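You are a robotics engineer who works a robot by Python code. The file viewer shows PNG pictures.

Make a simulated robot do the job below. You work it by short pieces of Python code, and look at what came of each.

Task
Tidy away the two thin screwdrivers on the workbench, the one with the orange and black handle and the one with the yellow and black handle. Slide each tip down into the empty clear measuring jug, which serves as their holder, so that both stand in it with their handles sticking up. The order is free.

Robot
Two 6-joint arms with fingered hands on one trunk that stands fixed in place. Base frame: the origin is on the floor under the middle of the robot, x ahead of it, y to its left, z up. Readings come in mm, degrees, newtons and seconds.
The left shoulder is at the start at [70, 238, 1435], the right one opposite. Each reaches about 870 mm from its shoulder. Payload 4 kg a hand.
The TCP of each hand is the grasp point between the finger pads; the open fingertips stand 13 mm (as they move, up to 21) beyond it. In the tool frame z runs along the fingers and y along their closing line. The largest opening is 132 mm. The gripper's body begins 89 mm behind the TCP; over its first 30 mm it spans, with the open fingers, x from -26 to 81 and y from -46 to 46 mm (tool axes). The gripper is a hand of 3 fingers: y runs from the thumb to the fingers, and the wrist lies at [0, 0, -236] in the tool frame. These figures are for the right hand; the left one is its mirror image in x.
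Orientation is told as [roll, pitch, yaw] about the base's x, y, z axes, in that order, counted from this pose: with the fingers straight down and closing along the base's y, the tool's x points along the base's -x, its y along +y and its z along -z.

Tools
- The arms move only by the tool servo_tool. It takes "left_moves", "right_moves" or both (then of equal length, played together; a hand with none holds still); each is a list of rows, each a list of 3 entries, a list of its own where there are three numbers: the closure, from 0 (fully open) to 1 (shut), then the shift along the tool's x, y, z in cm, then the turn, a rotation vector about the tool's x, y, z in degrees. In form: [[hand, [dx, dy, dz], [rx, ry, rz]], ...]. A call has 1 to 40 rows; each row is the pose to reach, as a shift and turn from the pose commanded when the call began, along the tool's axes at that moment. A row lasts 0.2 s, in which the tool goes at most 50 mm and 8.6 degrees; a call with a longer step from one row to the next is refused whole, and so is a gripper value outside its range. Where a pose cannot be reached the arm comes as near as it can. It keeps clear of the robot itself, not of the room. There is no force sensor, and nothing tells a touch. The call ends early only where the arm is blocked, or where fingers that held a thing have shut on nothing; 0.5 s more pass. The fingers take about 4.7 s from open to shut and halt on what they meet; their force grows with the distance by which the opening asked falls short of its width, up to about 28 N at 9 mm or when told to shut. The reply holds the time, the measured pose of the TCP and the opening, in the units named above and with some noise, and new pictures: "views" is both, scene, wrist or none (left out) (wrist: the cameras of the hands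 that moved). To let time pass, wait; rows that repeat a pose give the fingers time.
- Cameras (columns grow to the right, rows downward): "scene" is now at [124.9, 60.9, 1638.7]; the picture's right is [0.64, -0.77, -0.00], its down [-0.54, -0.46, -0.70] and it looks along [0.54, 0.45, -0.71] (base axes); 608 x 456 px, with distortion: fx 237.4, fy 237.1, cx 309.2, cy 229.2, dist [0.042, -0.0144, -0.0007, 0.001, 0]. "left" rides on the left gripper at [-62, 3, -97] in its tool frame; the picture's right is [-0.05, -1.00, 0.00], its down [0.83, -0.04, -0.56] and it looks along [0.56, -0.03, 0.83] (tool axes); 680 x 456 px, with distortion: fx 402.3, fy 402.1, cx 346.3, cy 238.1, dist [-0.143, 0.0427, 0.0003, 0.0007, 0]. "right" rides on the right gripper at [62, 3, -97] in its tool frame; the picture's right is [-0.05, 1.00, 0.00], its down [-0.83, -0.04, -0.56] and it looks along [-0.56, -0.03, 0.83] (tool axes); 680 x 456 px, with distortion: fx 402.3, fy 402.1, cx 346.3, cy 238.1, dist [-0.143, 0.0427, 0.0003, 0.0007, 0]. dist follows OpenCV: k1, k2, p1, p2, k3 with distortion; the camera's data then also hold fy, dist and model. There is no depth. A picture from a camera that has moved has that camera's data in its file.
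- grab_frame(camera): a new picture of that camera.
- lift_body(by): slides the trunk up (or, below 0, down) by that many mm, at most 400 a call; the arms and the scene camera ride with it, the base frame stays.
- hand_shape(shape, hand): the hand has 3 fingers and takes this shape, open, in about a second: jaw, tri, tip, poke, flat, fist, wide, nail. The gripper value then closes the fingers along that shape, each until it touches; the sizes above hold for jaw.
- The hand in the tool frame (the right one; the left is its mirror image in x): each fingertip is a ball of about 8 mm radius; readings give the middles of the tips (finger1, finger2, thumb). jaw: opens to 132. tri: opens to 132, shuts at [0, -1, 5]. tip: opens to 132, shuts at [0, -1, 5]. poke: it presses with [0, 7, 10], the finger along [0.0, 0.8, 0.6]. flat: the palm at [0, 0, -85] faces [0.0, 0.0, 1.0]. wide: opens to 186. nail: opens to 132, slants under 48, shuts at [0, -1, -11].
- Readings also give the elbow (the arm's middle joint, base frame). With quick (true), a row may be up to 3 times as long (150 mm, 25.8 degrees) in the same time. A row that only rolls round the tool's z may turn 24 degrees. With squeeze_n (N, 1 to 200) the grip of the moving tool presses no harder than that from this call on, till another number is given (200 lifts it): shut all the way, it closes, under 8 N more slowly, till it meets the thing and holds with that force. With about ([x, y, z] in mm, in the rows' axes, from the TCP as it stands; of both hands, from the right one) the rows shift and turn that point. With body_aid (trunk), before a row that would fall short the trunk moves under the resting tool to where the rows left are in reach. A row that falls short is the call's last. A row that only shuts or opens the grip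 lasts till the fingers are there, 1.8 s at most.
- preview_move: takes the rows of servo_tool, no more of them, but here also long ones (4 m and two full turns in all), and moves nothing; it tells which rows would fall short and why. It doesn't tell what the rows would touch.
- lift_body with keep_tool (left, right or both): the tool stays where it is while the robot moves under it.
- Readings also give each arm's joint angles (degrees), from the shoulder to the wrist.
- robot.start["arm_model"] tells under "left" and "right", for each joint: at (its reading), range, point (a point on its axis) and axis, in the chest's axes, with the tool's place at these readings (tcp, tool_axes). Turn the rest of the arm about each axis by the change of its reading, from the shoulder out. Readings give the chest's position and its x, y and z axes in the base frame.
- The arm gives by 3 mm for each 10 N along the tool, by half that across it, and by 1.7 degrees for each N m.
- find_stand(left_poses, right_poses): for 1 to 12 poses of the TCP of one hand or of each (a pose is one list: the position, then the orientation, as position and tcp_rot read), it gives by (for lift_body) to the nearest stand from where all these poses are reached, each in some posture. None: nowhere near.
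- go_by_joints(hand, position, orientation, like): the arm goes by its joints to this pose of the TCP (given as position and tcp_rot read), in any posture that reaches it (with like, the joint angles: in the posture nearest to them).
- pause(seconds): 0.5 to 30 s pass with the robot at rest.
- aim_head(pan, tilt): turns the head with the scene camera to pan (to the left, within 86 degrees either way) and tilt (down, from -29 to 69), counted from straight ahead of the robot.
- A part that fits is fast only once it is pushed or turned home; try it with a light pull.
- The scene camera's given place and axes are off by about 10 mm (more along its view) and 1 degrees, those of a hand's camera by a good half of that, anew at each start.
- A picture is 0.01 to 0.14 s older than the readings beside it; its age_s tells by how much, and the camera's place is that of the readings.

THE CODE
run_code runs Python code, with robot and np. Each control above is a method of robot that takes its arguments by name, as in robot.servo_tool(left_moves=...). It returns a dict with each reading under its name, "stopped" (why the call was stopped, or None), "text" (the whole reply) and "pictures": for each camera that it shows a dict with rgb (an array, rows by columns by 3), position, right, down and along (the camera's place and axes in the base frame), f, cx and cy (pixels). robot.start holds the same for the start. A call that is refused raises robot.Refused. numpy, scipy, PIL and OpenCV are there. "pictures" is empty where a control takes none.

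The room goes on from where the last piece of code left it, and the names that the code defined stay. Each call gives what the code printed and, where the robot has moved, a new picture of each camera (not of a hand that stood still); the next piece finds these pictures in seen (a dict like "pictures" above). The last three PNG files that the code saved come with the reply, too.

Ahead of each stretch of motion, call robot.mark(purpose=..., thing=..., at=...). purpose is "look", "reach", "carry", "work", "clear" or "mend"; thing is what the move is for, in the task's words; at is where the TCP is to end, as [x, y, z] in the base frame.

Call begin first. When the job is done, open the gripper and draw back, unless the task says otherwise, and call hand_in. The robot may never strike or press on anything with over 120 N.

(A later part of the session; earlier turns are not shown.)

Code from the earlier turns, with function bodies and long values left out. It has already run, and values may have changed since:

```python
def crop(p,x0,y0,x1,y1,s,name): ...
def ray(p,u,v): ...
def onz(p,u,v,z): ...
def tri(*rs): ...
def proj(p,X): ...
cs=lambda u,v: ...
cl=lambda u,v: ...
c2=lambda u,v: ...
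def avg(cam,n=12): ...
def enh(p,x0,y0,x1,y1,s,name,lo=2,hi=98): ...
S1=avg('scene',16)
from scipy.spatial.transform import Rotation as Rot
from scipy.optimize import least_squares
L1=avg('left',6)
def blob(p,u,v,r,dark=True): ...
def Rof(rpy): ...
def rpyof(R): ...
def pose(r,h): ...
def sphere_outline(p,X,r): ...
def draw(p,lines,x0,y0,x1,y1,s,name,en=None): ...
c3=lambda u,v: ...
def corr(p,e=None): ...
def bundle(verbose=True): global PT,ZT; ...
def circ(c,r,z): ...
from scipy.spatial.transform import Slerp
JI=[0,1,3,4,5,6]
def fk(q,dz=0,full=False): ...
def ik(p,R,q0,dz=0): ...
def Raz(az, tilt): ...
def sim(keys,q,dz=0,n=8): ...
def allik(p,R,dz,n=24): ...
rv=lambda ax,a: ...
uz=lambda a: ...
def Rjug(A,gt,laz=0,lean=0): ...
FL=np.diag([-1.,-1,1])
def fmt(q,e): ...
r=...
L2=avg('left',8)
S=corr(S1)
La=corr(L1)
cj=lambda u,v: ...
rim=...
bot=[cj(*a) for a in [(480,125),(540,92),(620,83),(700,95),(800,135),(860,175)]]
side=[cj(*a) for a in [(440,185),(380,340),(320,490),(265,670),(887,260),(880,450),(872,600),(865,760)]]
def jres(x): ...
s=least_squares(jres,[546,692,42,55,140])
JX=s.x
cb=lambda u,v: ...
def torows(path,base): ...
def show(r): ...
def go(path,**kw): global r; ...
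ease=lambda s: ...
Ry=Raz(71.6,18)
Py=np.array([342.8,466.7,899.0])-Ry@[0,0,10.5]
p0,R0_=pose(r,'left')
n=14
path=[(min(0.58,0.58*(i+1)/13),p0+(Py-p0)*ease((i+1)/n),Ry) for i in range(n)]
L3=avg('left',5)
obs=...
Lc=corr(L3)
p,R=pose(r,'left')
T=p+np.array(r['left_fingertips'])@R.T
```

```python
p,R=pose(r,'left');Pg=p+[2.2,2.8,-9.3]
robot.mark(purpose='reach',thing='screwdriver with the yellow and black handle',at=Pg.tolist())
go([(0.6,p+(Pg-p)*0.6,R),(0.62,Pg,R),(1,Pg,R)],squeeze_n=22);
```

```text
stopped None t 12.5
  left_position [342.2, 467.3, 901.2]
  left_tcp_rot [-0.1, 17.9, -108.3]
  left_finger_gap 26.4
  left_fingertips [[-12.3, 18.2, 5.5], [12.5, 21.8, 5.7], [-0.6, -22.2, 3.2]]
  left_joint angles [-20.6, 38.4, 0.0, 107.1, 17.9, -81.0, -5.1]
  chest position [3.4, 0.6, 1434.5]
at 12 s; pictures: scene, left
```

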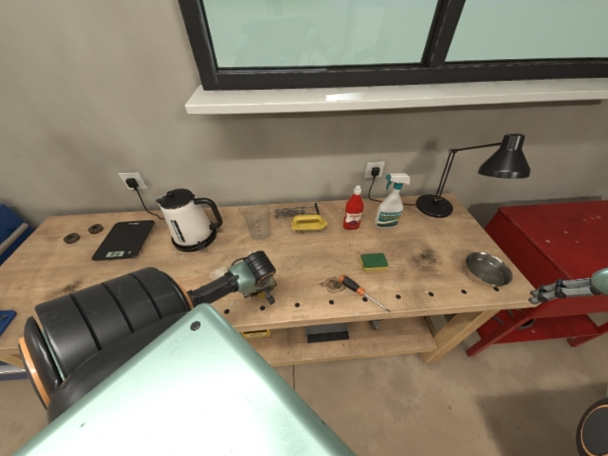

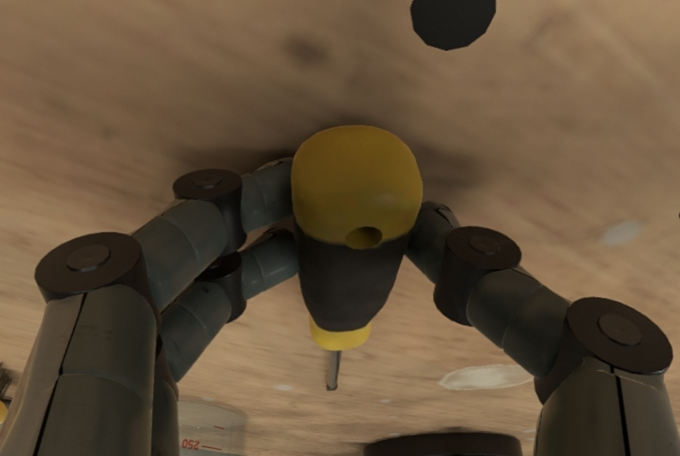

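```python
r_g=r;Lg=dict(seen['left']);Lg['cam']='left'
Lc=corr(L2);s=least_squares(jres,[546,692,42,55,140]);JX=s.x;print(JX,ZT+JX[4])
JC=np.r_[JX[:2],0]
p,R=pose(r,'left')
tipw=onz(corr(Lg),331.5,390,886.5);print(tipw)
tipT=R.T@(np.array([401.5,643.2,886.5])-p);hT=R.T@(np.array([343.5,468.5,898])-p);print(tipT,hT,proj(corr(Lg),p+R@tipT))
def unit(v): v=np.array(v,float);return v/np.linalg.norm(v)
def Rplace(dT,A,laz,lean):
    # dT: handle->tip in tool axes; the fingers point to azimuth A when the screwdriver is upright
    a=unit(dT);b=unit(np.array([0,0,1.])-a[2]*a)
    M=np.stack([a,b,np.cross(a,b)],1);a2=np.array([0,0,-1.]);b2=uz(A)
    return rv(np.cross([0,0,1],uz(laz)),lean)@np.stack([a2,b2,np.cross(a2,b2)],1)@M.T
Ra=Rplace(tipT-hT,60,45,8);Pa=JC+[0,0,1065]-Ra@tipT-8*uz(45)
qa,e=ik(Pa,Ra,[18,52,86,-1,-71,147]);print(Pa,fmt(qa,e))
qg=np.array(r['left_joint angles'])[JI]
Pl=p+[12,8,95];ql,e=ik(Pl,R,qg);print(fmt(ql,e))
for s in np.linspace(0,1,11):
    q=ql+(qa-ql)*s;a,B=fk(q);print(a,'tip',a+B@tipT)
```

```text
[549.3 696.8  48.7  59.4 147.4] 1028.638778417478
[400.9 641.3 886.5]
[172.1   1.2  71. ] [0.5 0.9 3.5] [[331.4 390.9]]
[ 561.1  706.4 1249.8] [20, 56, 90, 4, -77, 146]
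[-21, 59, 118, 35, -87, 7]
[354.2 475.3 996.2] tip [413.5 651.2 981.5]
[ 387.6  499.6 1012.2] tip [ 401.4  685.2 1007.2]
[ 418.6  524.  1031.3] tip [ 386.4  707.3 1025.5]
[ 446.9  548.3 1053.1] tip [ 373.3  718.4 1035.8]
[ 472.3  572.4 1077.2] tip [ 366.3  720.6 1039. ]
[ 494.8  596.1 1103.3] tip [ 368.8  716.2 1037.1]
[ 514.1  619.4 1130.9] tip [ 382.8  708.1 1033.1]
[ 530.4  642.2 1159.7] tip [ 408.9  699.2 1030.6]
[ 543.6  664.4 1189.4] tip [ 446.2  692.1 1033.1]
[ 553.8  685.8 1219.5] tip [ 492.2  688.9 1043.8]
[ 561.1  706.4 1249.8] tip [ 543.6  691.2 1065. ]
at 12 s; pictures: none, as the robot has not moved
```

```python
robot.mark(purpose='carry',thing='screwdriver with the yellow and black handle',at=Pa.tolist())
n=6
go([(1,p+(Pl-p)*ease((i+1)/n),R) for i in range(n)]);
```

```text
stopped None t 14.3
  left_position [355.2, 474.2, 995.8]
  left_tcp_rot [0.0, 17.7, -108.1]
  left_finger_gap 26.3
  left_fingertips [[-12.3, 18.2, 5.5], [11.5, 21.2, 6.2], [0.7, -22.9, 2.4]]
  left_joint angles [-22.2, 59.4, 0.0, 118.8, 35.6, -86.3, 8.0]
  chest position [3.5, 0.9, 1434.5]
at 14 s; pictures: scene, left
```

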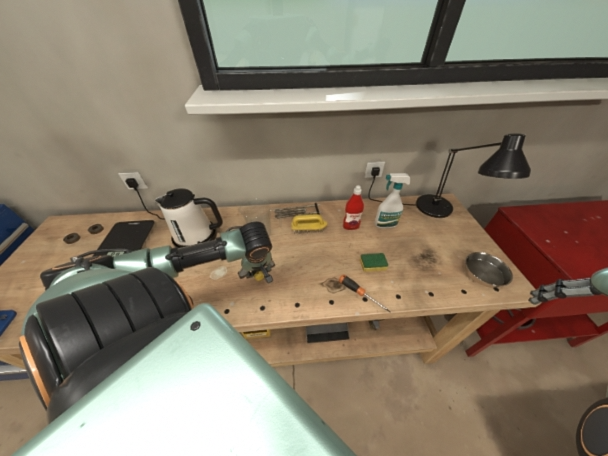

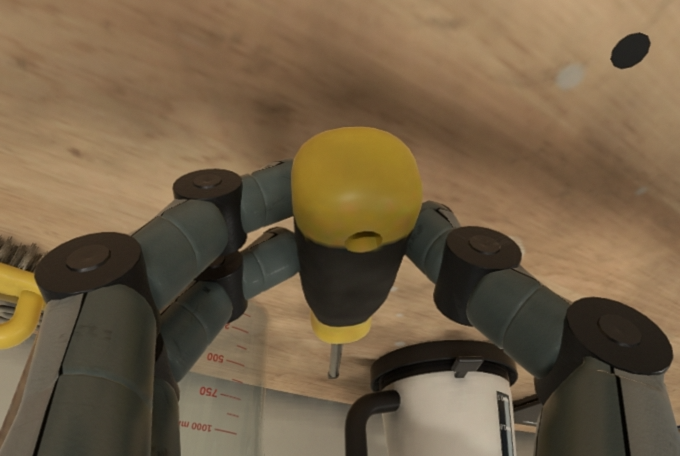

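```python
def tip_from(pic,uv,hT,Ln):
    pic=dict(pic);pic['cam']='left';p,R=pose(r,'left');o,d=ray(corr(pic),*uv);o=R.T@(o-p)-hT;d=R.T@d
    t=-o@d+np.sqrt((o@d)**2-o@o+Ln**2);return hT+o+t*d
LnY=np.linalg.norm(tipT-hT)
tipT=tip_from(seen['left'],(333,378.5),hT,LnY);print(tipT,LnY)
Ra=Rplace(tipT-hT,60,45,8);Pa=JC+[0,0,1060]-Ra@tipT-8*uz(45)
p,R=pose(r,'left');ql,e=ik(p,R,np.array(r['left_joint angles'])[JI]);qa,e=ik(Pa,Ra,qa)
def trap(n,k=4):
    v=np.minimum(1,np.minimum(np.arange(1,n+1),np.arange(n,0,-1))/k);return np.cumsum(v)/v.sum()
def check(path,tip=None,every=2):
    q=np.array(r['left_joint angles'])[JI];pp,RR=pose(r,'left');mx=[0,0]
    for i,(g,a,B) in enumerate(path):
        q,e=ik(a,B,q);mx=np.maximum(mx,[np.linalg.norm(a-pp),np.degrees(Rot.from_matrix(RR.T@B).magnitude())]);pp,RR=a,B
        if i%every==0 or i==len(path)-1 or e>1: print(i,round(g,2),a,fmt(q,e),'' if tip is None else a+B@tip)
    print('max step',mx)
    print(robot.preview_move(left_moves=torows(path,pose(r,'left')))['text'])
path=[]
for s in trap(26):
    a,B=fk(ql+(qa-ql)*s);path.append((1,a+np.array([10,-15,38])*np.sin(np.pi*s**1.8),B))
check(path,tipT)
```

```text
[169.   -0.5  78.5] 184.4351918696646
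0 1 [358.9 476.8 997.4] [-21, 58, 118, 35, -87, 8] [411.3 654.3 975.5]
2 1 [ 377.4  489.7 1006.7] [-18, 58, 116, 33, -86, 16] [405.9 673.1 990.2]
4 1 [ 405.9  509.7 1025.2] [-14, 58, 114, 31, -86, 28] [ 395.4  695.3 1011.7]
6 1 [ 432.9  529.  1047.7] [-10, 58, 112, 29, -86, 40] [ 385.1  708.1 1029.3]
8 1 [ 458.3  547.6 1073.5] [-6, 58, 110, 26, -87, 51] [ 377.7  712.8 1042.9]
10 1 [ 481.7  565.7 1101.8] [-1, 57, 108, 24, -87, 62] [ 375.7  710.8 1052.6]
12 1 [ 502.8  583.6 1131.3] [4, 56, 106, 21, -88, 73] [ 380.7  704.2 1058.7]
14 1 [ 521.3  601.8 1160.5] [9, 55, 103, 18, -88, 84] [ 393.7  695.3 1062. ]
16 1 [ 536.5  620.8 1187.4] [13, 55, 101, 15, -87, 95] [ 414.6  686.6 1062.8]
18 1 [ 548.2  641.3 1210.2] [17, 54, 98, 12, -86, 107] [ 442.7  680.6 1061.7]
20 1 [ 556.1  663.6 1227.4] [19, 54, 95, 10, -84, 120] [ 476.5  679.2 1059.7]
22 1 [ 560.2  687.7 1239. ] [20, 55, 91, 7, -80, 133] [ 514.   683.8 1058.5]
24 1 [ 561.1  703.3 1244. ] [21, 55, 89, 6, -78, 142] [ 538.6  689.7 1059.5]
25 1 [ 561.2  706.5 1244.9] [21, 55, 89, 6, -78, 144] [ 543.6  691.2 1060. ]
max step [20.5  7.5]
every row is in reach
left fingertips at the last pose, as now bent (base frame): [[550.0, 723.0, 1254.0], [541.0, 715.0, 1233.0], [581.0, 696.0, 1243.0]]
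at 14 s; pictures: scene
```

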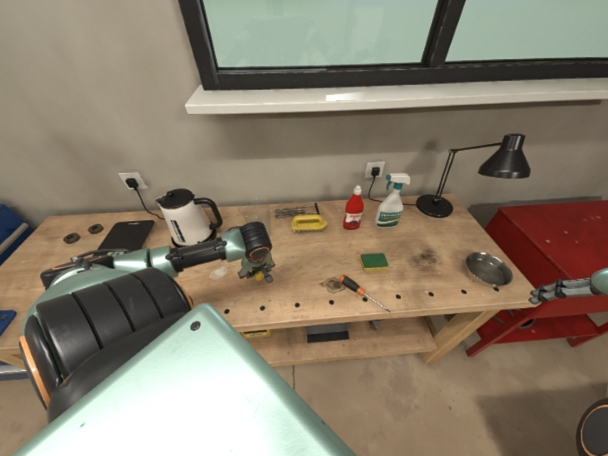

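```python
robot.mark(purpose='carry',thing='screwdriver with the yellow and black handle',at=Pa.tolist())
go(path);
```

```text
stopped None t 20.6
  left_position [559.7, 704.8, 1246.8]
  left_tcp_rot [5.1, -58.3, 55.1]
  left_finger_gap 26.5
  left_fingertips [[-12.3, 18.2, 5.5], [11.8, 19.6, 5.2], [0.7, -22.9, 2.4]]
  left_joint angles [19.5, 56.9, 0.0, 90.9, 6.9, -78.5, 144.8]
  chest position [4.5, 1.5, 1433.5]
at 21 s; pictures: scene, left
```

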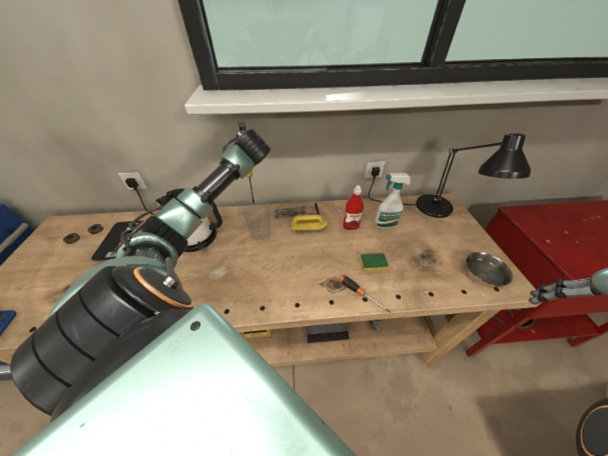

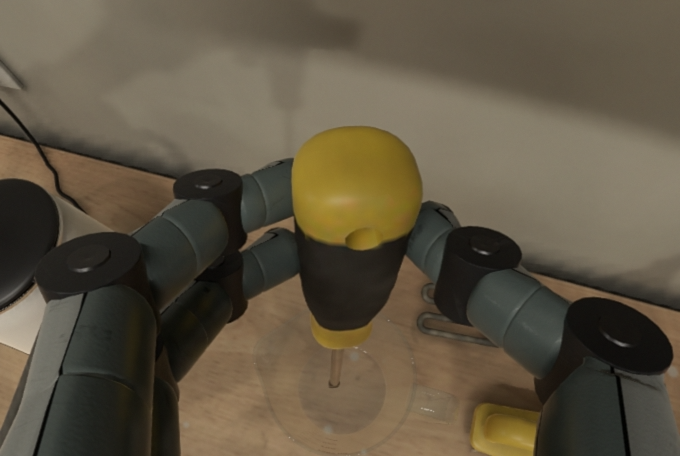

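```python
L4=avg('left',8);L4['cam']='left';Lc4=corr(L4)
tipT=tip_from(L4,(333.5,387),hT,LnY);p,R=pose(r,'left');print(tipT,p+R@tipT)
draw(L4,[proj(Lc4,circ(JX,JX[2],ZT+2)),proj(Lc4,circ(JX,JX[3],ZT+JX[4])),proj(Lc4,p+R@tipT)],235,290,465,456,5,'a.png',(15,99.5))
draw(L4,[],235,290,465,456,5,'b.png',(15,99.5))
Sx=dict(seen['scene']);Sx['cam']='scene';Sc=corr(Sx)
draw(Sx,[proj(Sc,circ(JX,JX[2],ZT+2)),proj(Sc,circ(JX,JX[3],ZT+JX[4])),proj(Sc,p+R@tipT)],220,160,300,250,9,'c.png')
```

```text
[170.5   0.7  74.9] [ 538.7  687.5 1062.5]
at 21 s; pictures: a.png, b.png, c.png
```

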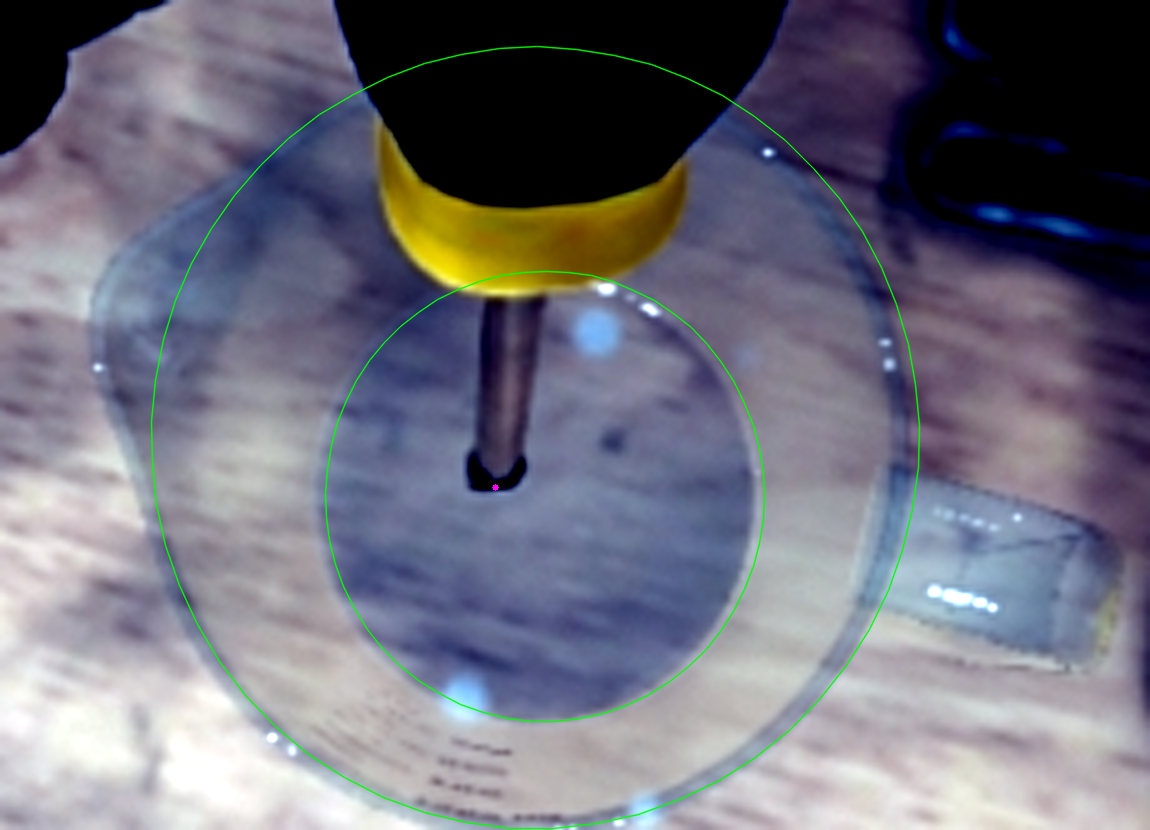

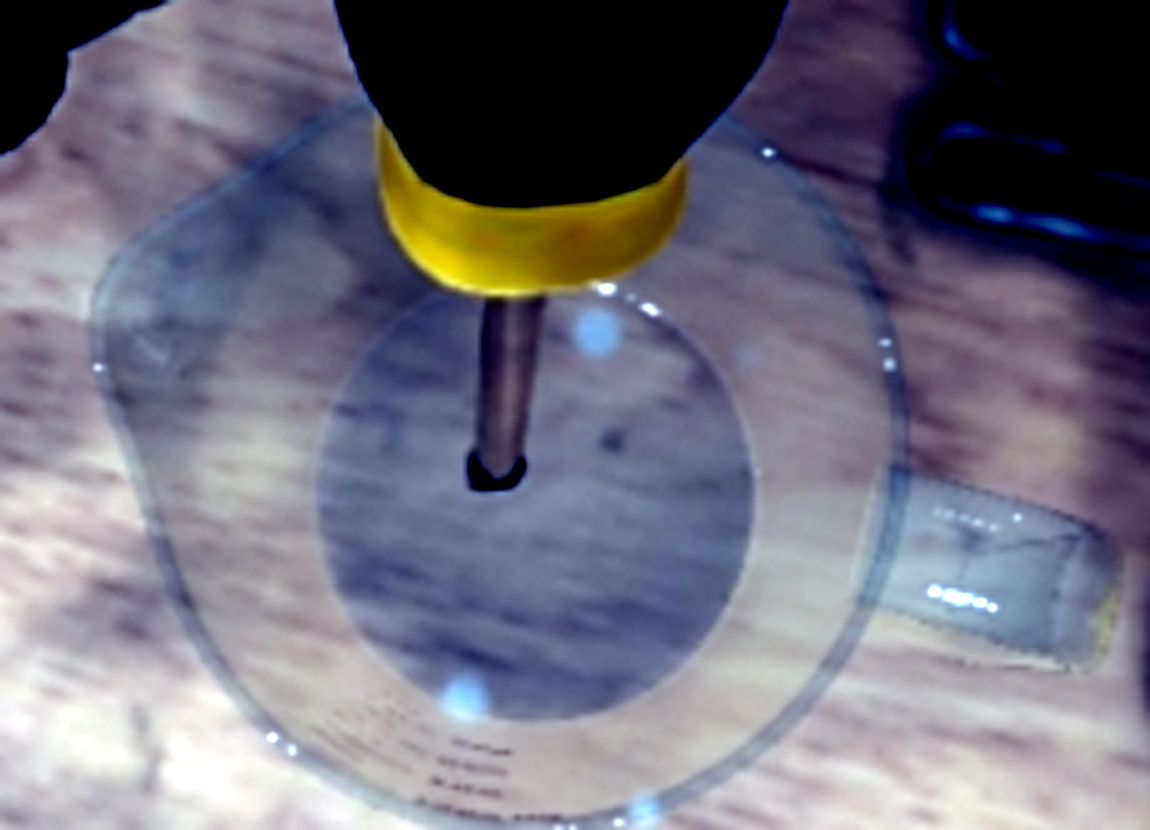

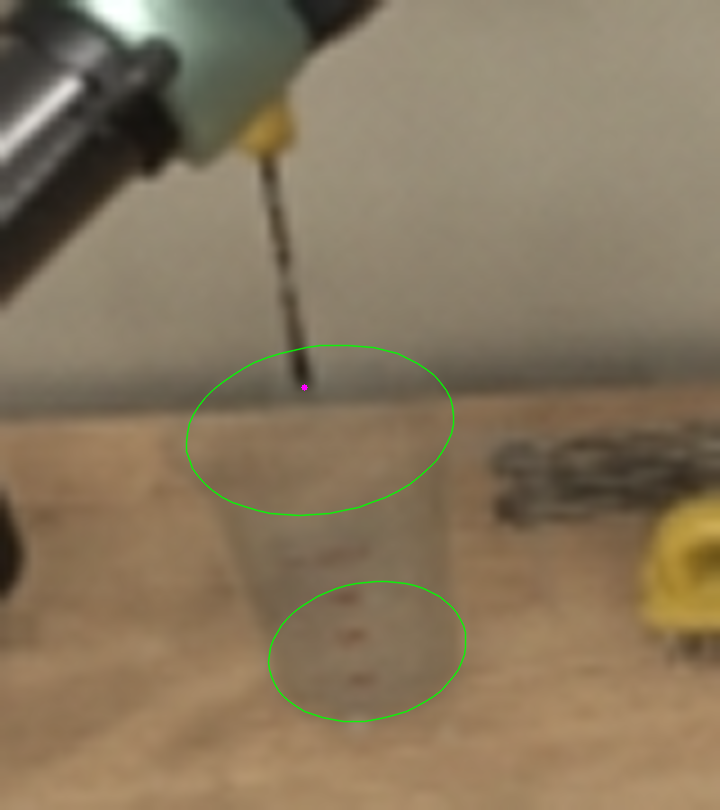

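```python
JC=np.array([547.6,696.0,0]);ZR=1028;ZF=884
def tip_path(tipT,tip1,R1,n,g=1):
    p,R=pose(r,'left');t0=p+R@tipT;sl=Slerp([0,1],Rot.from_matrix([R,R1]));out=[]
    for i in range(n):
        s=ease((i+1)/n);B=sl(s).as_matrix();out.append((g,t0+(tip1-t0)*s-B@tipT,B))
    return out
R1_=Rplace(tipT-hT,58,45,21.5);tip1=JC-21*uz(45)+[0,0,ZF+1]
path=tip_path(tipT,tip1,R1_,13);check(path,tipT,3)
robot.mark(purpose='carry',thing='screwdriver with the yellow and black handle',at=path[-1][1].tolist())
go(path);p,R=pose(r,'left');print(p+R@tipT)
```

```text
0 1 [ 560.1  705.2 1243.7] [20, 56, 89, 6, -78, 144] [ 538.6  687.4 1059.5]
3 1 [ 564.4  709.9 1205.2] [20, 53, 85, 5, -75, 142] [ 537.3  686.1 1022.4]
6 1 [ 571.3  717.2 1143.3] [22, 48, 75, 4, -69, 139] [535.4 684.  963.5]
9 1 [ 577.5  723.7 1085.1] [26, 43, 64, 3, -62, 135] [533.5 682.  909. ]
12 1 [ 580.3  726.5 1059.3] [28, 41, 57, 2, -59, 134] [532.8 681.2 885. ]
max step [21.9  1.4]
every row is in reach
left fingertips at the last pose, as now bent (base frame): [[573.0, 746.0, 1065.0], [561.0, 734.0, 1048.0], [602.0, 716.0, 1055.0]]
stopped None t 23.4
  left_position [581.5, 727.1, 1060.1]
  left_tcp_rot [6.8, -46.5, 52.4]
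  left_finger_gap 26.5
  left_fingertips [[-12.3, 18.2, 5.5], [11.8, 19.6, 5.2], [0.7, -22.9, 2.4]]
  left_joint angles [26.6, 41.5, 0.0, 59.4, 1.7, -59.1, 134.8]
  chest position [4.7, 1.3, 1433.5]
[535.2 682.6 885.2]
at 23 s; pictures: scene, left
```

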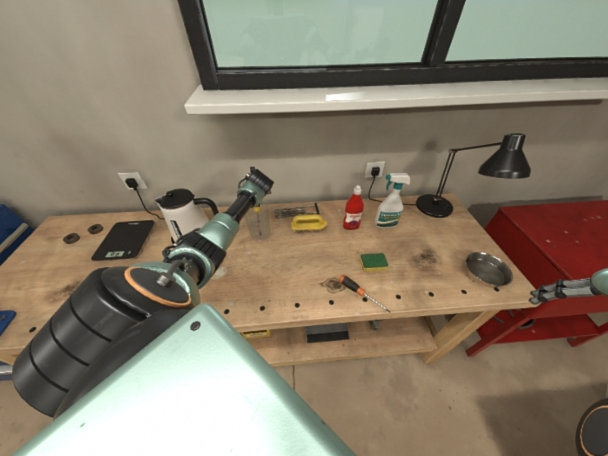

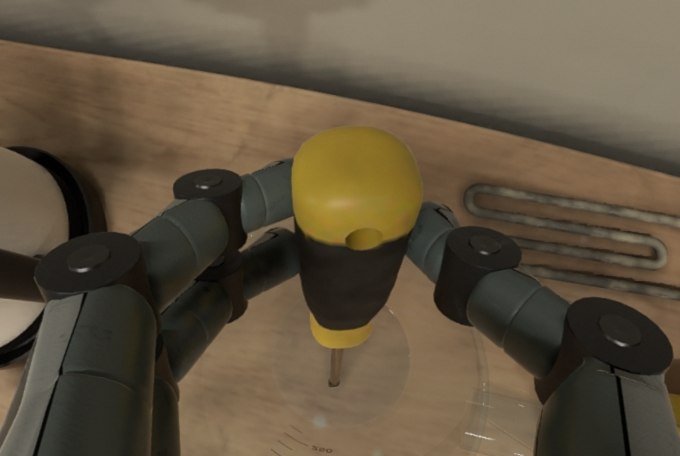

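```python
robot.mark(purpose='clear',thing='screwdriver with the yellow and black handle',at=(p-R[:,2]*90).tolist())
go([(0.56,p+[0,0,-1],R)]);
```

```text
stopped None t 24.6
  left_position [581.2, 726.3, 1058.3]
  left_tcp_rot [6.7, -46.4, 52.5]
  left_finger_gap 57.8
  left_fingertips [[-11.4, 36.9, 5.0], [12.4, 37.1, 6.1], [0.6, -38.1, 3.8]]
  left_joint angles [26.6, 41.4, 0.0, 59.1, 1.7, -58.9, 134.8]
  chest position [4.4, 1.3, 1433.5]
at 25 s; pictures: scene, left
```

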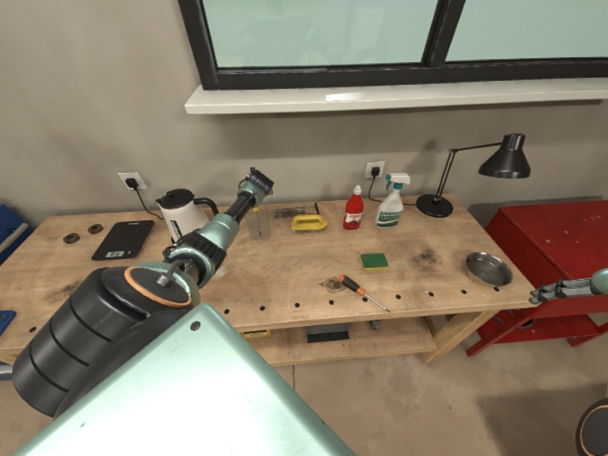

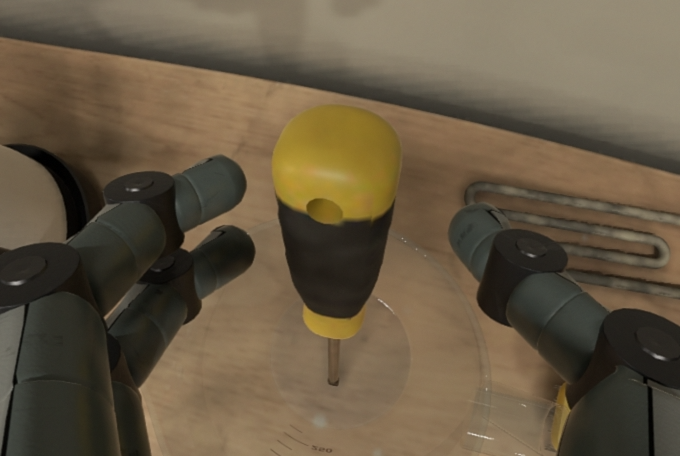

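```python
L5=avg('left',8);L5['cam']='left';Lc5=corr(L5)
Yt=onz(Lc5,333.5,384,ZF)
o,d=ray(Lc5,337,172);w=o-Yt;t=-w@d-np.sqrt((w@d)**2-w@w+201**2);Yh=o+t*d;Yd=unit(Yh-Yt)
print(Yt-JC,Yh-JC,np.degrees(np.arccos(Yd[2])),np.degrees(np.arctan2(Yd[1],Yd[0])),'at rim',Yt+Yd*(ZR-ZF)/Yd[2]-JC)
draw(L5,[proj(Lc5,circ(JC,47,ZF)),proj(Lc5,circ(JC,58.5,ZR))]+[sphere_outline(Lc5,Yt+Yd*a,b) for a,b in((197,16.5),(165,16.2),(117,13.4))],130,90,570,456,2,'a.png',(15,99.5))
S=corr(S1)
Ot=onz(S,*cs(953,709),ZT+5);Oe=onz(S,*cs(700,535),ZT+15);Od=unit(Ot-Oe);azO=np.degrees(np.arctan2(Od[1],Od[0]));print(Ot,Oe,azO,np.linalg.norm(Ot-Oe))
Ro=Raz(azO,22)@FL;Po=Oe+Od*28+[0,0,-1]-Ro@[0,0,4.5];Ppre=Po-Ro[:,2]*60+[0,-10,45]
p,R=pose(r,'left');qn=np.array(r['left_joint angles'])[JI]
Pb=p-R[:,2]*85;qb,e=ik(Pb,R,qn);qp,e=ik(Ppre,Ro,[30,10,60,25,-88,-5]);print(Po,Ppre,fmt(qp,e))
path=[];sA=[ease(min(1,(i+1)/7)) for i in range(32)];sB=np.r_[[0]*4,trap(28)]
for a_,b_ in zip(sA,sB):
    a,B=fk(qb+(qp-qb)*b_);path.append((0.56,a+(p-Pb)*(1-a_)+np.array([0,0,25])*np.sin(np.pi*b_),B))
check(path)
```

```text
[-12.5 -14.1 884. ] [  38.3   44.6 1069.4] 22.743999993657923 49.12934163736565 at rim [  27.    31.5 1028. ]
[573.3  77.3 886.2] [572.  282.5 896.2] -89.64593562532836 205.48370849947818
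[572.2 256.2 898. ] [572.1 268.7 998.7] [32, 15, 68, 35, -102, -1]
0 0.56 [ 579.6  723.3 1061.5] [27, 41, 59, 1, -59, 135] 
2 0.56 [ 569.6  704.8 1081.2] [22, 43, 69, 4, -66, 137] 
4 0.56 [ 557.9  680.  1102.8] [18, 46, 79, 6, -73, 139] 
6 0.56 [ 553.1  655.4 1103.8] [18, 46, 83, 9, -78, 133] 
8 0.56 [ 555.3  631.2 1088.1] [19, 43, 82, 12, -81, 121] 
10 0.56 [ 557.9  604.5 1073.7] [20, 41, 82, 14, -84, 110] 
12 0.56 [ 560.7  575.5 1060.5] [22, 39, 81, 17, -86, 99] 
14 0.56 [ 563.5  544.5 1048.4] [23, 36, 80, 19, -89, 88] 
16 0.56 [ 566.4  511.8 1037.4] [24, 34, 79, 21, -91, 77] 
18 0.56 [ 569.   477.7 1027.5] [26, 31, 78, 23, -93, 65] 
20 0.56 [ 571.2  442.4 1018.8] [27, 28, 77, 26, -95, 54] 
22 0.56 [ 572.9  406.3 1011.3] [28, 25, 75, 28, -97, 43] 
24 0.56 [ 573.8  369.6 1005.4] [29, 23, 74, 30, -98, 31] 
26 0.56 [ 574.   332.8 1001.2] [30, 20, 72, 32, -100, 20] 
28 0.56 [573.3 296.  998.9] [31, 17, 70, 34, -101, 8] 
30 0.56 [572.3 273.2 998.6] [32, 15, 69, 35, -102, 1] 
31 0.56 [572.1 268.7 998.7] [32, 15, 68, 35, -102, -1] 
max step [18.6  6.8]
every row is in reach
left fingertips at the last pose, as now bent (base frame): [[609.0, 256.0, 999.0], [609.0, 278.0, 989.0], [534.0, 267.0, 996.0]]
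at 25 s; pictures: scene, a.png
```

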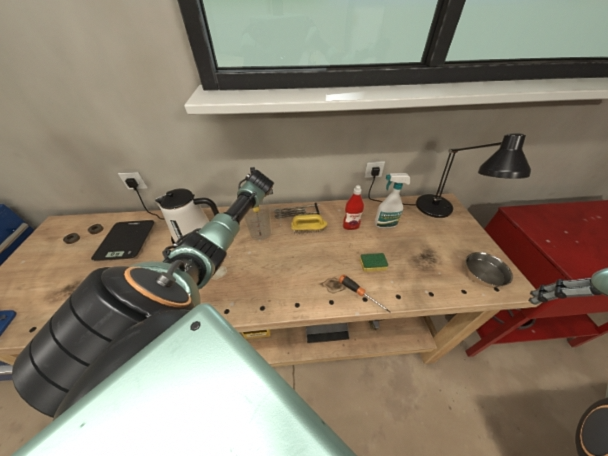

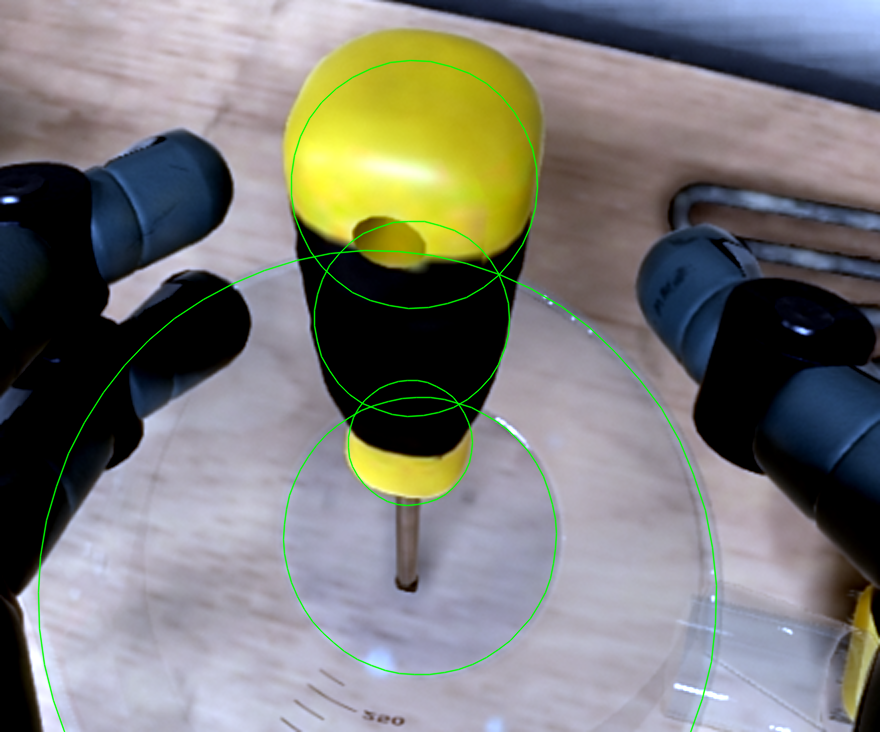

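```python
robot.mark(purpose='reach',thing='screwdriver with the orange and black handle',at=Po.tolist())
go(path);
```

```text
stopped None t 31.9
  left_position [573.2, 268.9, 998.3]
  left_tcp_rot [-0.1, -22.2, -89.5]
  left_finger_gap 58.1
  left_fingertips [[-11.4, 36.9, 5.0], [12.4, 37.1, 6.1], [0.6, -38.1, 3.8]]
  left_joint angles [31.0, 15.2, 0.0, 70.1, 35.9, -102.5, 0.0]
  chest position [5.2, 1.2, 1434.3]
at 32 s; pictures: scene, left
```

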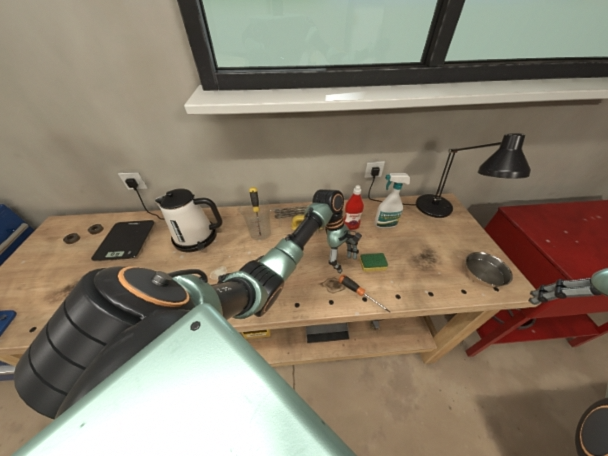

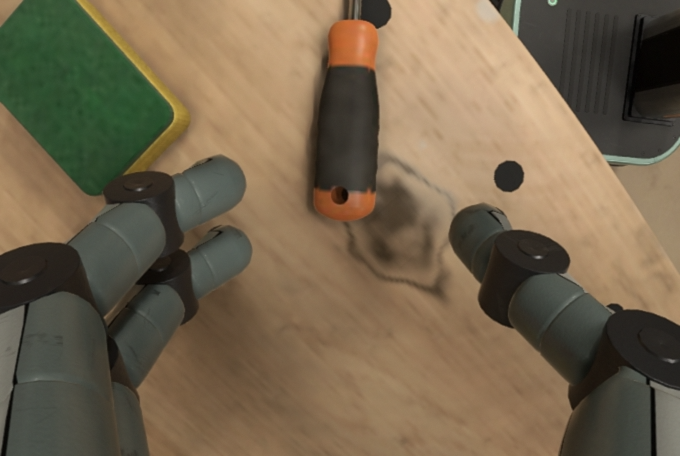

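```python
L6=avg('left',5);L6['cam']='left'
obs+=[(L6,('h',3),blob(L6,509,176,22))]
bundle(False);Lc6=corr(L6)
for a,b,z in [((313.5,200),(376,203),16),((316.5,150),(378.5,153),15.5),((319,110),(379,113),15),((327,66),(375,68),14),((329,36),(377,38),13)]:
    A=onz(Lc6,*a,ZT+z);B=onz(Lc6,*b,ZT+z);print((A+B)/2,np.linalg.norm(A-B))
print('end',onz(Lc6,344,221,ZT+16),'neck',onz(Lc6,354,19,ZT+12))
S=corr(S1);print(onz(S,*cs(953,709),ZT+5),onz(S,*cs(822,620),ZT+12),onz(S,*cs(700,535),ZT+15))
crop(L6,290,0,410,240,4,'a.png')
S2=avg('scene',8);S2['cam']='scene';Sc=corr(S2)
draw(S2,[proj(Sc,circ(JC,47,ZF)),proj(Sc,circ(JC,58.5,ZR)),proj(Sc,Yt),proj(Sc,Yh)],220,170,300,250,10,'b.png')
```

```text
scene [-1.56, -3.73, -20.86, -0.3, 0.49, 0.27] [2.28, 3.07, 1.66, 0.23, 0.16, 0.11]
left [-0.5, -1.23, 3.3, 0.13, -0.06, -0.1] [0.81, 0.76, 0.87, 0.11, 0.15, 0.12]
right [-0.55, -1.56, -4.31, -0.16, -0.18, 0.21] [1.16, 1.01, 1.18, 0.21, 0.24, 0.19]
ZT 881.91543923059 1.0938570642400784 holes [222.3 506.3  84.5 -84.9] 119.80163952065796 cost 12.963240296487466
[570.6 270.5 897.9] 33.37733724734381
[570.7 244.1 897.4] 32.56254172932792
[571.2 223.5 896.9] 31.20941028714681
[571.5 200.6 895.9] 24.81622758077264
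[571.4 184.9 894.9] 24.807869636561875
end [570.4 281.  897.9] neck [571.5 175.4 893.9]
[572.7  77.1 886.9] [570.1 176.9 893.9] [571.6 282.1 896.9]
at 32 s; pictures: a.png, b.png
```

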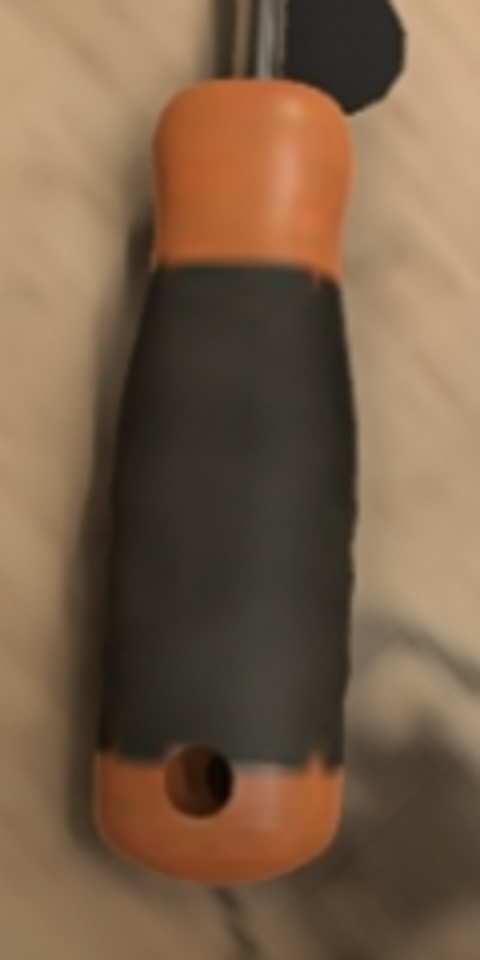

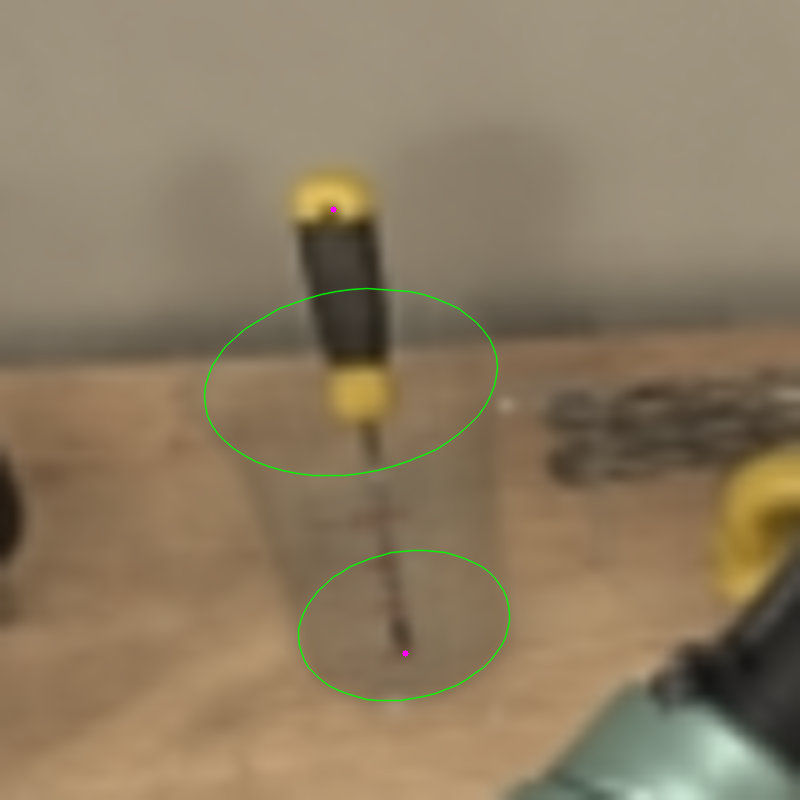

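```python
Ro=Raz(-89.3,22)@FL;Po=np.array([570.8,255.5,901.0]);p,R=pose(r,'left');n=7
robot.mark(purpose='reach',thing='screwdriver with the orange and black handle',at=Po.tolist())
go([(0.56+0.04*(i+1)/n,p+(Po-p)*ease((i+1)/n),Ro) for i in range(n)])
p,R=pose(r,'left')
if np.linalg.norm(p-Po)<4 and r['stopped'] is None:
    go([(1,Po,Ro)],squeeze_n=22)
```

```text
stopped None t 33.6
  left_position [570.3, 254.6, 902.9]
  left_tcp_rot [-0.1, -22.2, -89.5]
  left_finger_gap 53.0
  left_fingertips [[-12.5, 33.5, 5.1], [12.6, 34.6, 5.4], [-0.5, -36.1, 3.7]]
  left_joint angles [30.5, 11.5, 0.0, 54.0, 32.0, -87.7, -7.8]
  chest position [5.2, 1.1, 1434.3]
stopped None t 34.3
  left_position [569.5, 257.9, 899.1]
  left_tcp_rot [-0.1, -22.2, -89.5]
  left_finger_gap 39.6
  left_fingertips [[-11.3, 27.6, 4.6], [12.0, 27.3, 6.3], [0.2, -29.4, 4.8]]
  left_joint angles [30.9, 11.6, 0.0, 52.9, 32.0, -87.1, -8.2]
  chest position [5.2, 1.1, 1434.3]
at 34 s; pictures: scene, left
```

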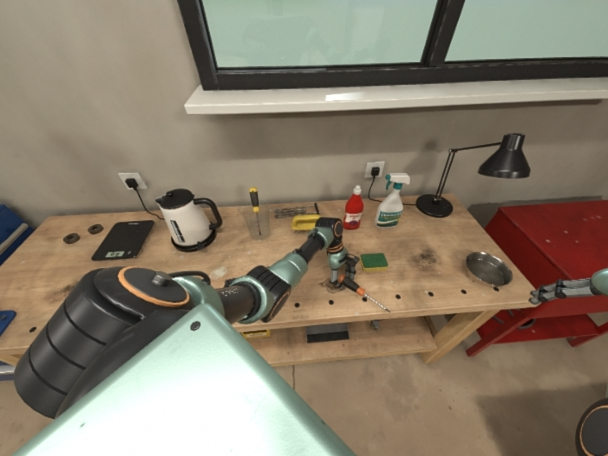

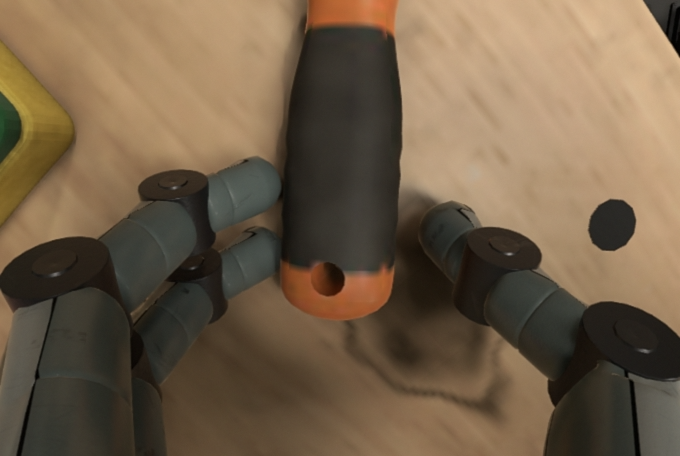

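```python
r=robot.servo_tool(left_moves=[[1,[0,0,0],[0,0,0]]],squeeze_n=22);show(r)
```

```text
stopped None t 35.3
  left_position [569.0, 258.1, 899.2]
  left_tcp_rot [-0.1, -22.2, -89.5]
  left_finger_gap 24.8
  left_fingertips [[-11.7, 22.3, 5.3], [12.6, 17.0, 5.3], [-0.8, -21.9, 3.7]]
  left_joint angles [30.9, 11.6, 0.0, 52.9, 32.0, -87.2, -8.2]
  chest position [5.0, 1.2, 1434.3]
at 35 s; pictures: scene, left
```

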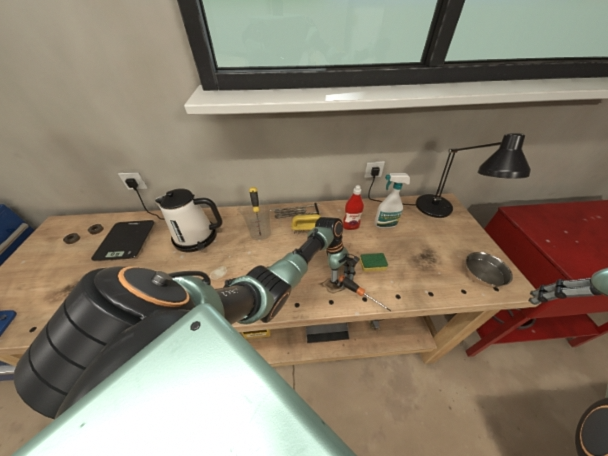

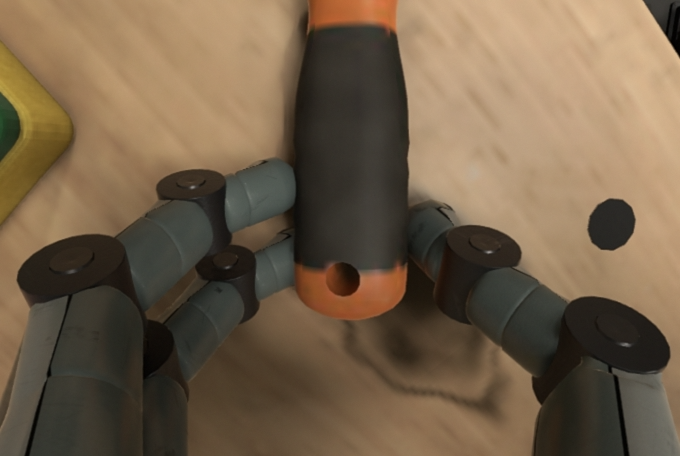

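```python
S3=avg('scene',6);S3['cam']='scene';Lg2=avg('left',4);Lg2['cam']='left';pg,Rg2=pose(r,'left')
crop(S3,330,265,400,320,14,'a.png')
robot.mark(purpose='carry',thing='screwdriver with the orange and black handle',at=[530,690,1240])
Pl=pg+[-5,15,95];n=6
go([(1,pg+(Pl-pg)*ease((i+1)/n),Rg2) for i in range(n)]);
S4=avg('scene',6);S4['cam']='scene';L7=avg('left',4);L7['cam']='left'
crop(S4,325,245,405,310,12,'b.png')
```

```text
stopped None t 37.0
  left_position [564.6, 272.4, 995.8]
  left_tcp_rot [0.3, -21.8, -89.1]
  left_finger_gap 24.8
  left_fingertips [[-11.7, 21.2, 5.0], [11.8, 15.5, 4.4], [-0.8, -21.9, 3.7]]
  left_joint angles [28.8, 15.8, 0.0, 72.8, 36.4, -102.3, 0.9]
  chest position [5.3, 1.3, 1434.3]
at 37 s; pictures: scene, left, a.png, b.png
```

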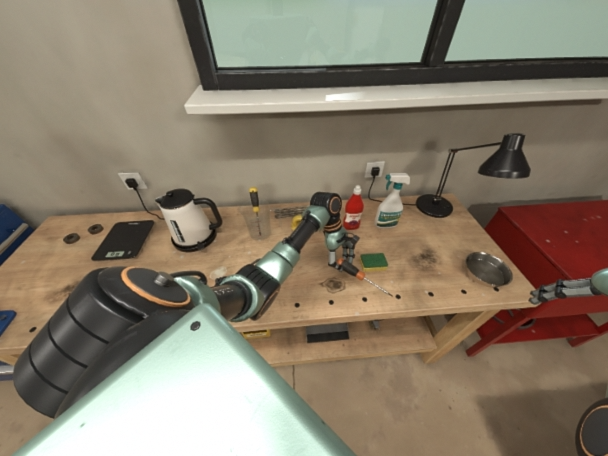

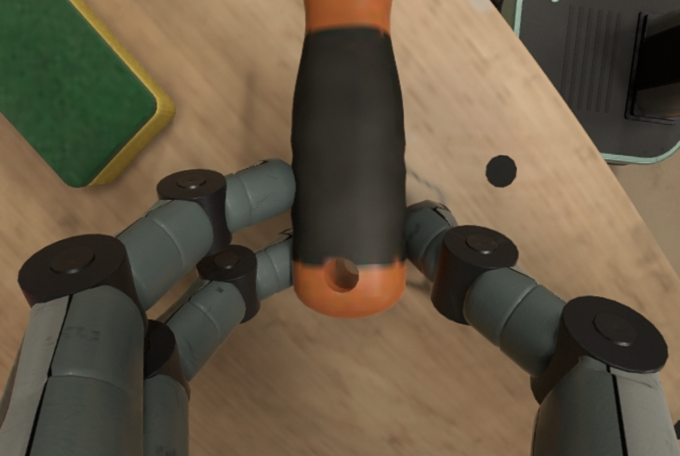

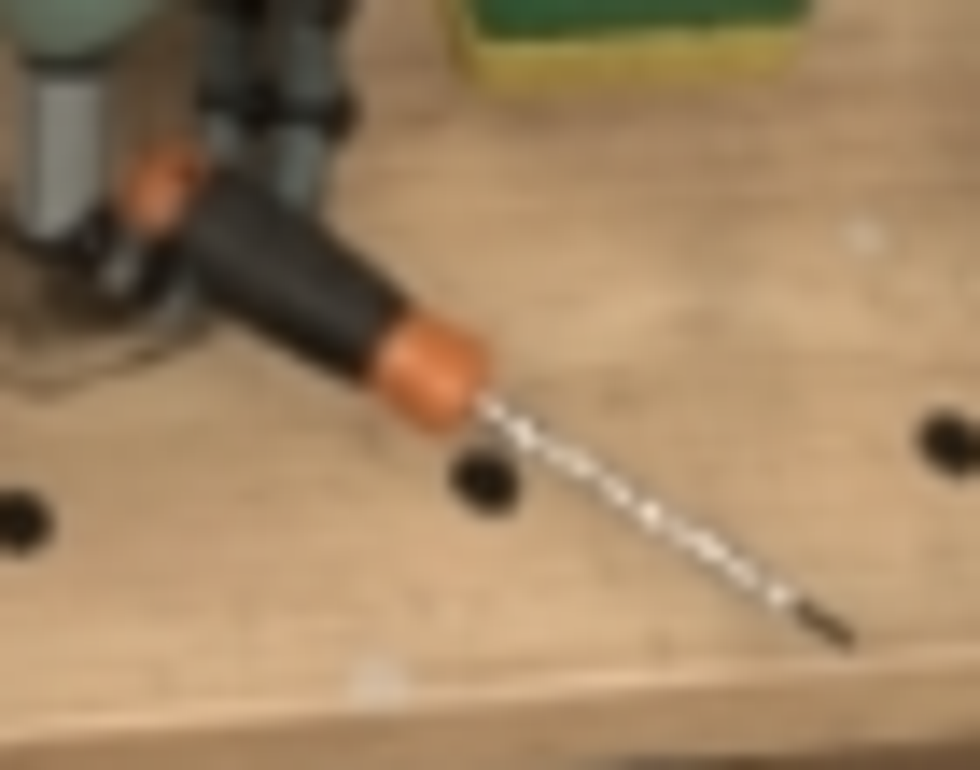

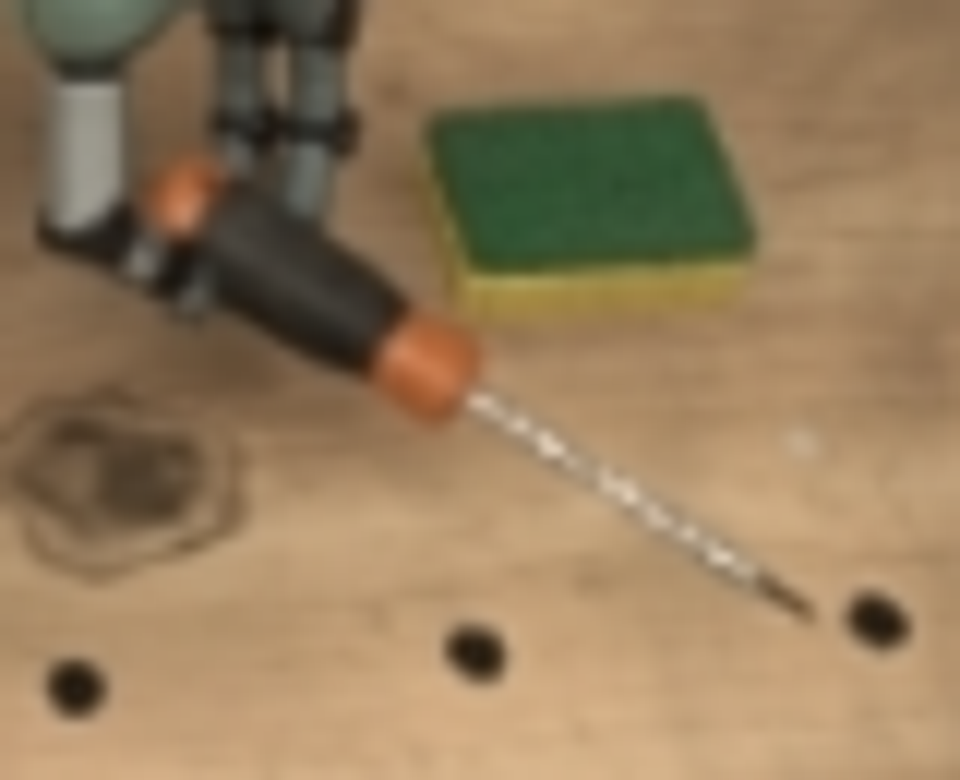

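```python
def tip_two(Lp,c1,c2_,Sp,uv,p,R):
    Lc=corr(Lp);o,d1=ray(Lc,*c1);_,d2=ray(Lc,*c2_);n=np.cross(d1,d2)
    so,sd=ray(corr(Sp),*uv);X=so+sd*((o-so)@n)/(sd@n);return X,R.T@(X-p)
def centre(Lp,row):
    a=Lp['rgb'][row].astype(float);m=(a[:,0]>1.6*a[:,1])&(a[:,0]>80);ii=np.where(m[270:430])[0]+270;return ((ii.min()+ii.max())/2,row),ii.max()-ii.min()
print([centre(Lg2,v) for v in(12,292)],[centre(L7,v) for v in(12,292)])
p,R=pose(r,'left')
print(tip_two(Lg2,centre(Lg2,12)[0],centre(Lg2,292)[0],S3,(330+856.5/14-.5,265+643.5/14-.5),pg,Rg2))
X,tipO=tip_two(L7,centre(L7,12)[0],centre(L7,292)[0],S4,(325+816.5/12-.5,245+618.5/12-.5),p,R);print(X,tipO)
hO=Rg2.T@(np.array([568.8,256,897.5])-pg);print(hO,np.linalg.norm(tipO-hO))
def handpts(w):
    out=[]
    for x,sg in((-12,1),(12,1),(0,-1)):
        K=np.array([[x,sg*w,5,8.5],[x,sg*(w+16),-17,12],[x,sg*(w*.7+36),-45,14],[x,sg*30,-90,16]])
        for a,b in zip(K[:-1],K[1:]): out+=[a+(b-a)*s for s in np.linspace(0,1,6)]
    for x in(-70,-40,0,15):
        for y in(-35,0,35): out.append([x,y,-100,14])
    return np.array(out)
RIM=circ(JC,58,ZR);RIM=np.r_[RIM,[JC+70*uz(137)+[0,0,ZR],JC+65*uz(125)+[0,0,ZR],JC+65*uz(150)+[0,0,ZR]]]
def sdpts(t,d,Ln): 
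    s=np.arange(0,Ln-8,2.);return t+np.outer(s,d),np.interp(Ln-s,[0,55,80,98,106,210],[16.5,16,12.5,13,2.6,2.8])
YP,YR=sdpts(Yt,Yd,211)
from scipy.spatial.distance import cdist
def clear(a,B,w):
    H=handpts(w);P=a+H[:,:3]@B.T;OP,OR=sdpts(a+B@tipO,B@unit(hO-tipO),205)
    return np.array([(cdist(P,RIM)-H[:,3:]).min(),(cdist(P,YP)-H[:,3:]-YR).min(),(cdist(OP,YP)-OR[:,None]-YR).min(),(cdist(OP,circ(JC,56.3,ZR))-OR[:,None]).min()])
def placeO(tipxy,raz,A,rr=38):
    t=JC+[*tipxy,ZF+0.5];v=JC+rr*uz(raz)+[0,0,ZR]-t
    laz=np.degrees(np.arctan2(v[1],v[0]));lean=np.degrees(np.arccos(unit(v)[2]));B=Rplace(tipO-hO,A,laz,lean);return t-B@tipO,B,t,laz,lean
for tipxy,raz in(((9,16),205),((8,14),195),((6,17),220)):
  for A in(70,85,95):
    a,B,t,laz,lean=placeO(tipxy,raz,A);print(tipxy,raz,A,round(laz),round(lean,1),a,fmt(*ik(a,B,[9,31,72,-47,-64,23])),clear(a,B,20),clear(a,B,36))
```

```text
[((np.float64(352.0), 12), np.int64(84)), ((np.float64(350.0), 292), np.int64(106))] [((np.float64(347.0), 12), np.int64(82)), ((np.float64(348.5), 292), np.int64(105))]
(array([577.2,  76.6, 887.1]), array([-163.5,    6.7,   79.8]))
[576.1  91.  969. ] [-158.7    8.2   92.3]
[-1.3 -0.2  2.4] 181.45557544215913
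(9, 16) 205 70 -144 20.6 [ 504.4  672.2 1056.1] [1, 34, 81, -46, -60, 10] [13.  56.3  1.9  1.1] [14.9 54.   1.9  1.1]
(9, 16) 205 85 -144 20.6 [ 504.7  672.2 1056.2] [11, 29, 73, -47, -71, 11] [14.8 52.1  1.9  1.1] [19.4 46.4  1.9  1.1]
(9, 16) 205 95 -144 20.6 [ 505.   672.2 1056.3] [18, 26, 66, -48, -77, 14] [14.5 49.6  1.9  1.1] [19.7 41.8  1.9  1.1]
(8, 14) 195 70 -152 19.4 [ 501.4  679.8 1057.5] [-1, 37, 82, -40, -60, 10] [16.7 53.6  3.2  1.2] [19.5 50.3  3.2  1.2]
(8, 14) 195 85 -152 19.4 [ 501.8  679.8 1057.6] [10, 31, 76, -41, -71, 10] [15.9 49.5  3.2  1.2] [21.  42.9  3.2  1.2]
(8, 14) 195 95 -152 19.4 [ 502.   679.8 1057.7] [17, 29, 69, -42, -77, 13] [15.6 47.2  3.2  1.2] [21.1 38.5  3.2  1.2]
(6, 17) 220 70 -130 20.7 [ 511.4  662.  1055.9] [3, 30, 78, -52, -61, 6] [ 9.2 59.6  0.9  1.1] [10.3 58.9  0.9  1.1]
(6, 17) 220 85 -130 20.7 [ 511.8  662.  1056. ] [14, 25, 69, -54, -71, 10] [13.5 55.3  0.9  1.1] [15.3 51.1  0.9  1.1]
(6, 17) 220 95 -130 20.7 [ 512.   662.  1056.1] [21, 23, 61, -55, -77, 14] [14.8 52.7  0.9  1.1] [18.9 46.2  0.9  1.1]
at 37 s; pictures: none, as the robot has not moved
```

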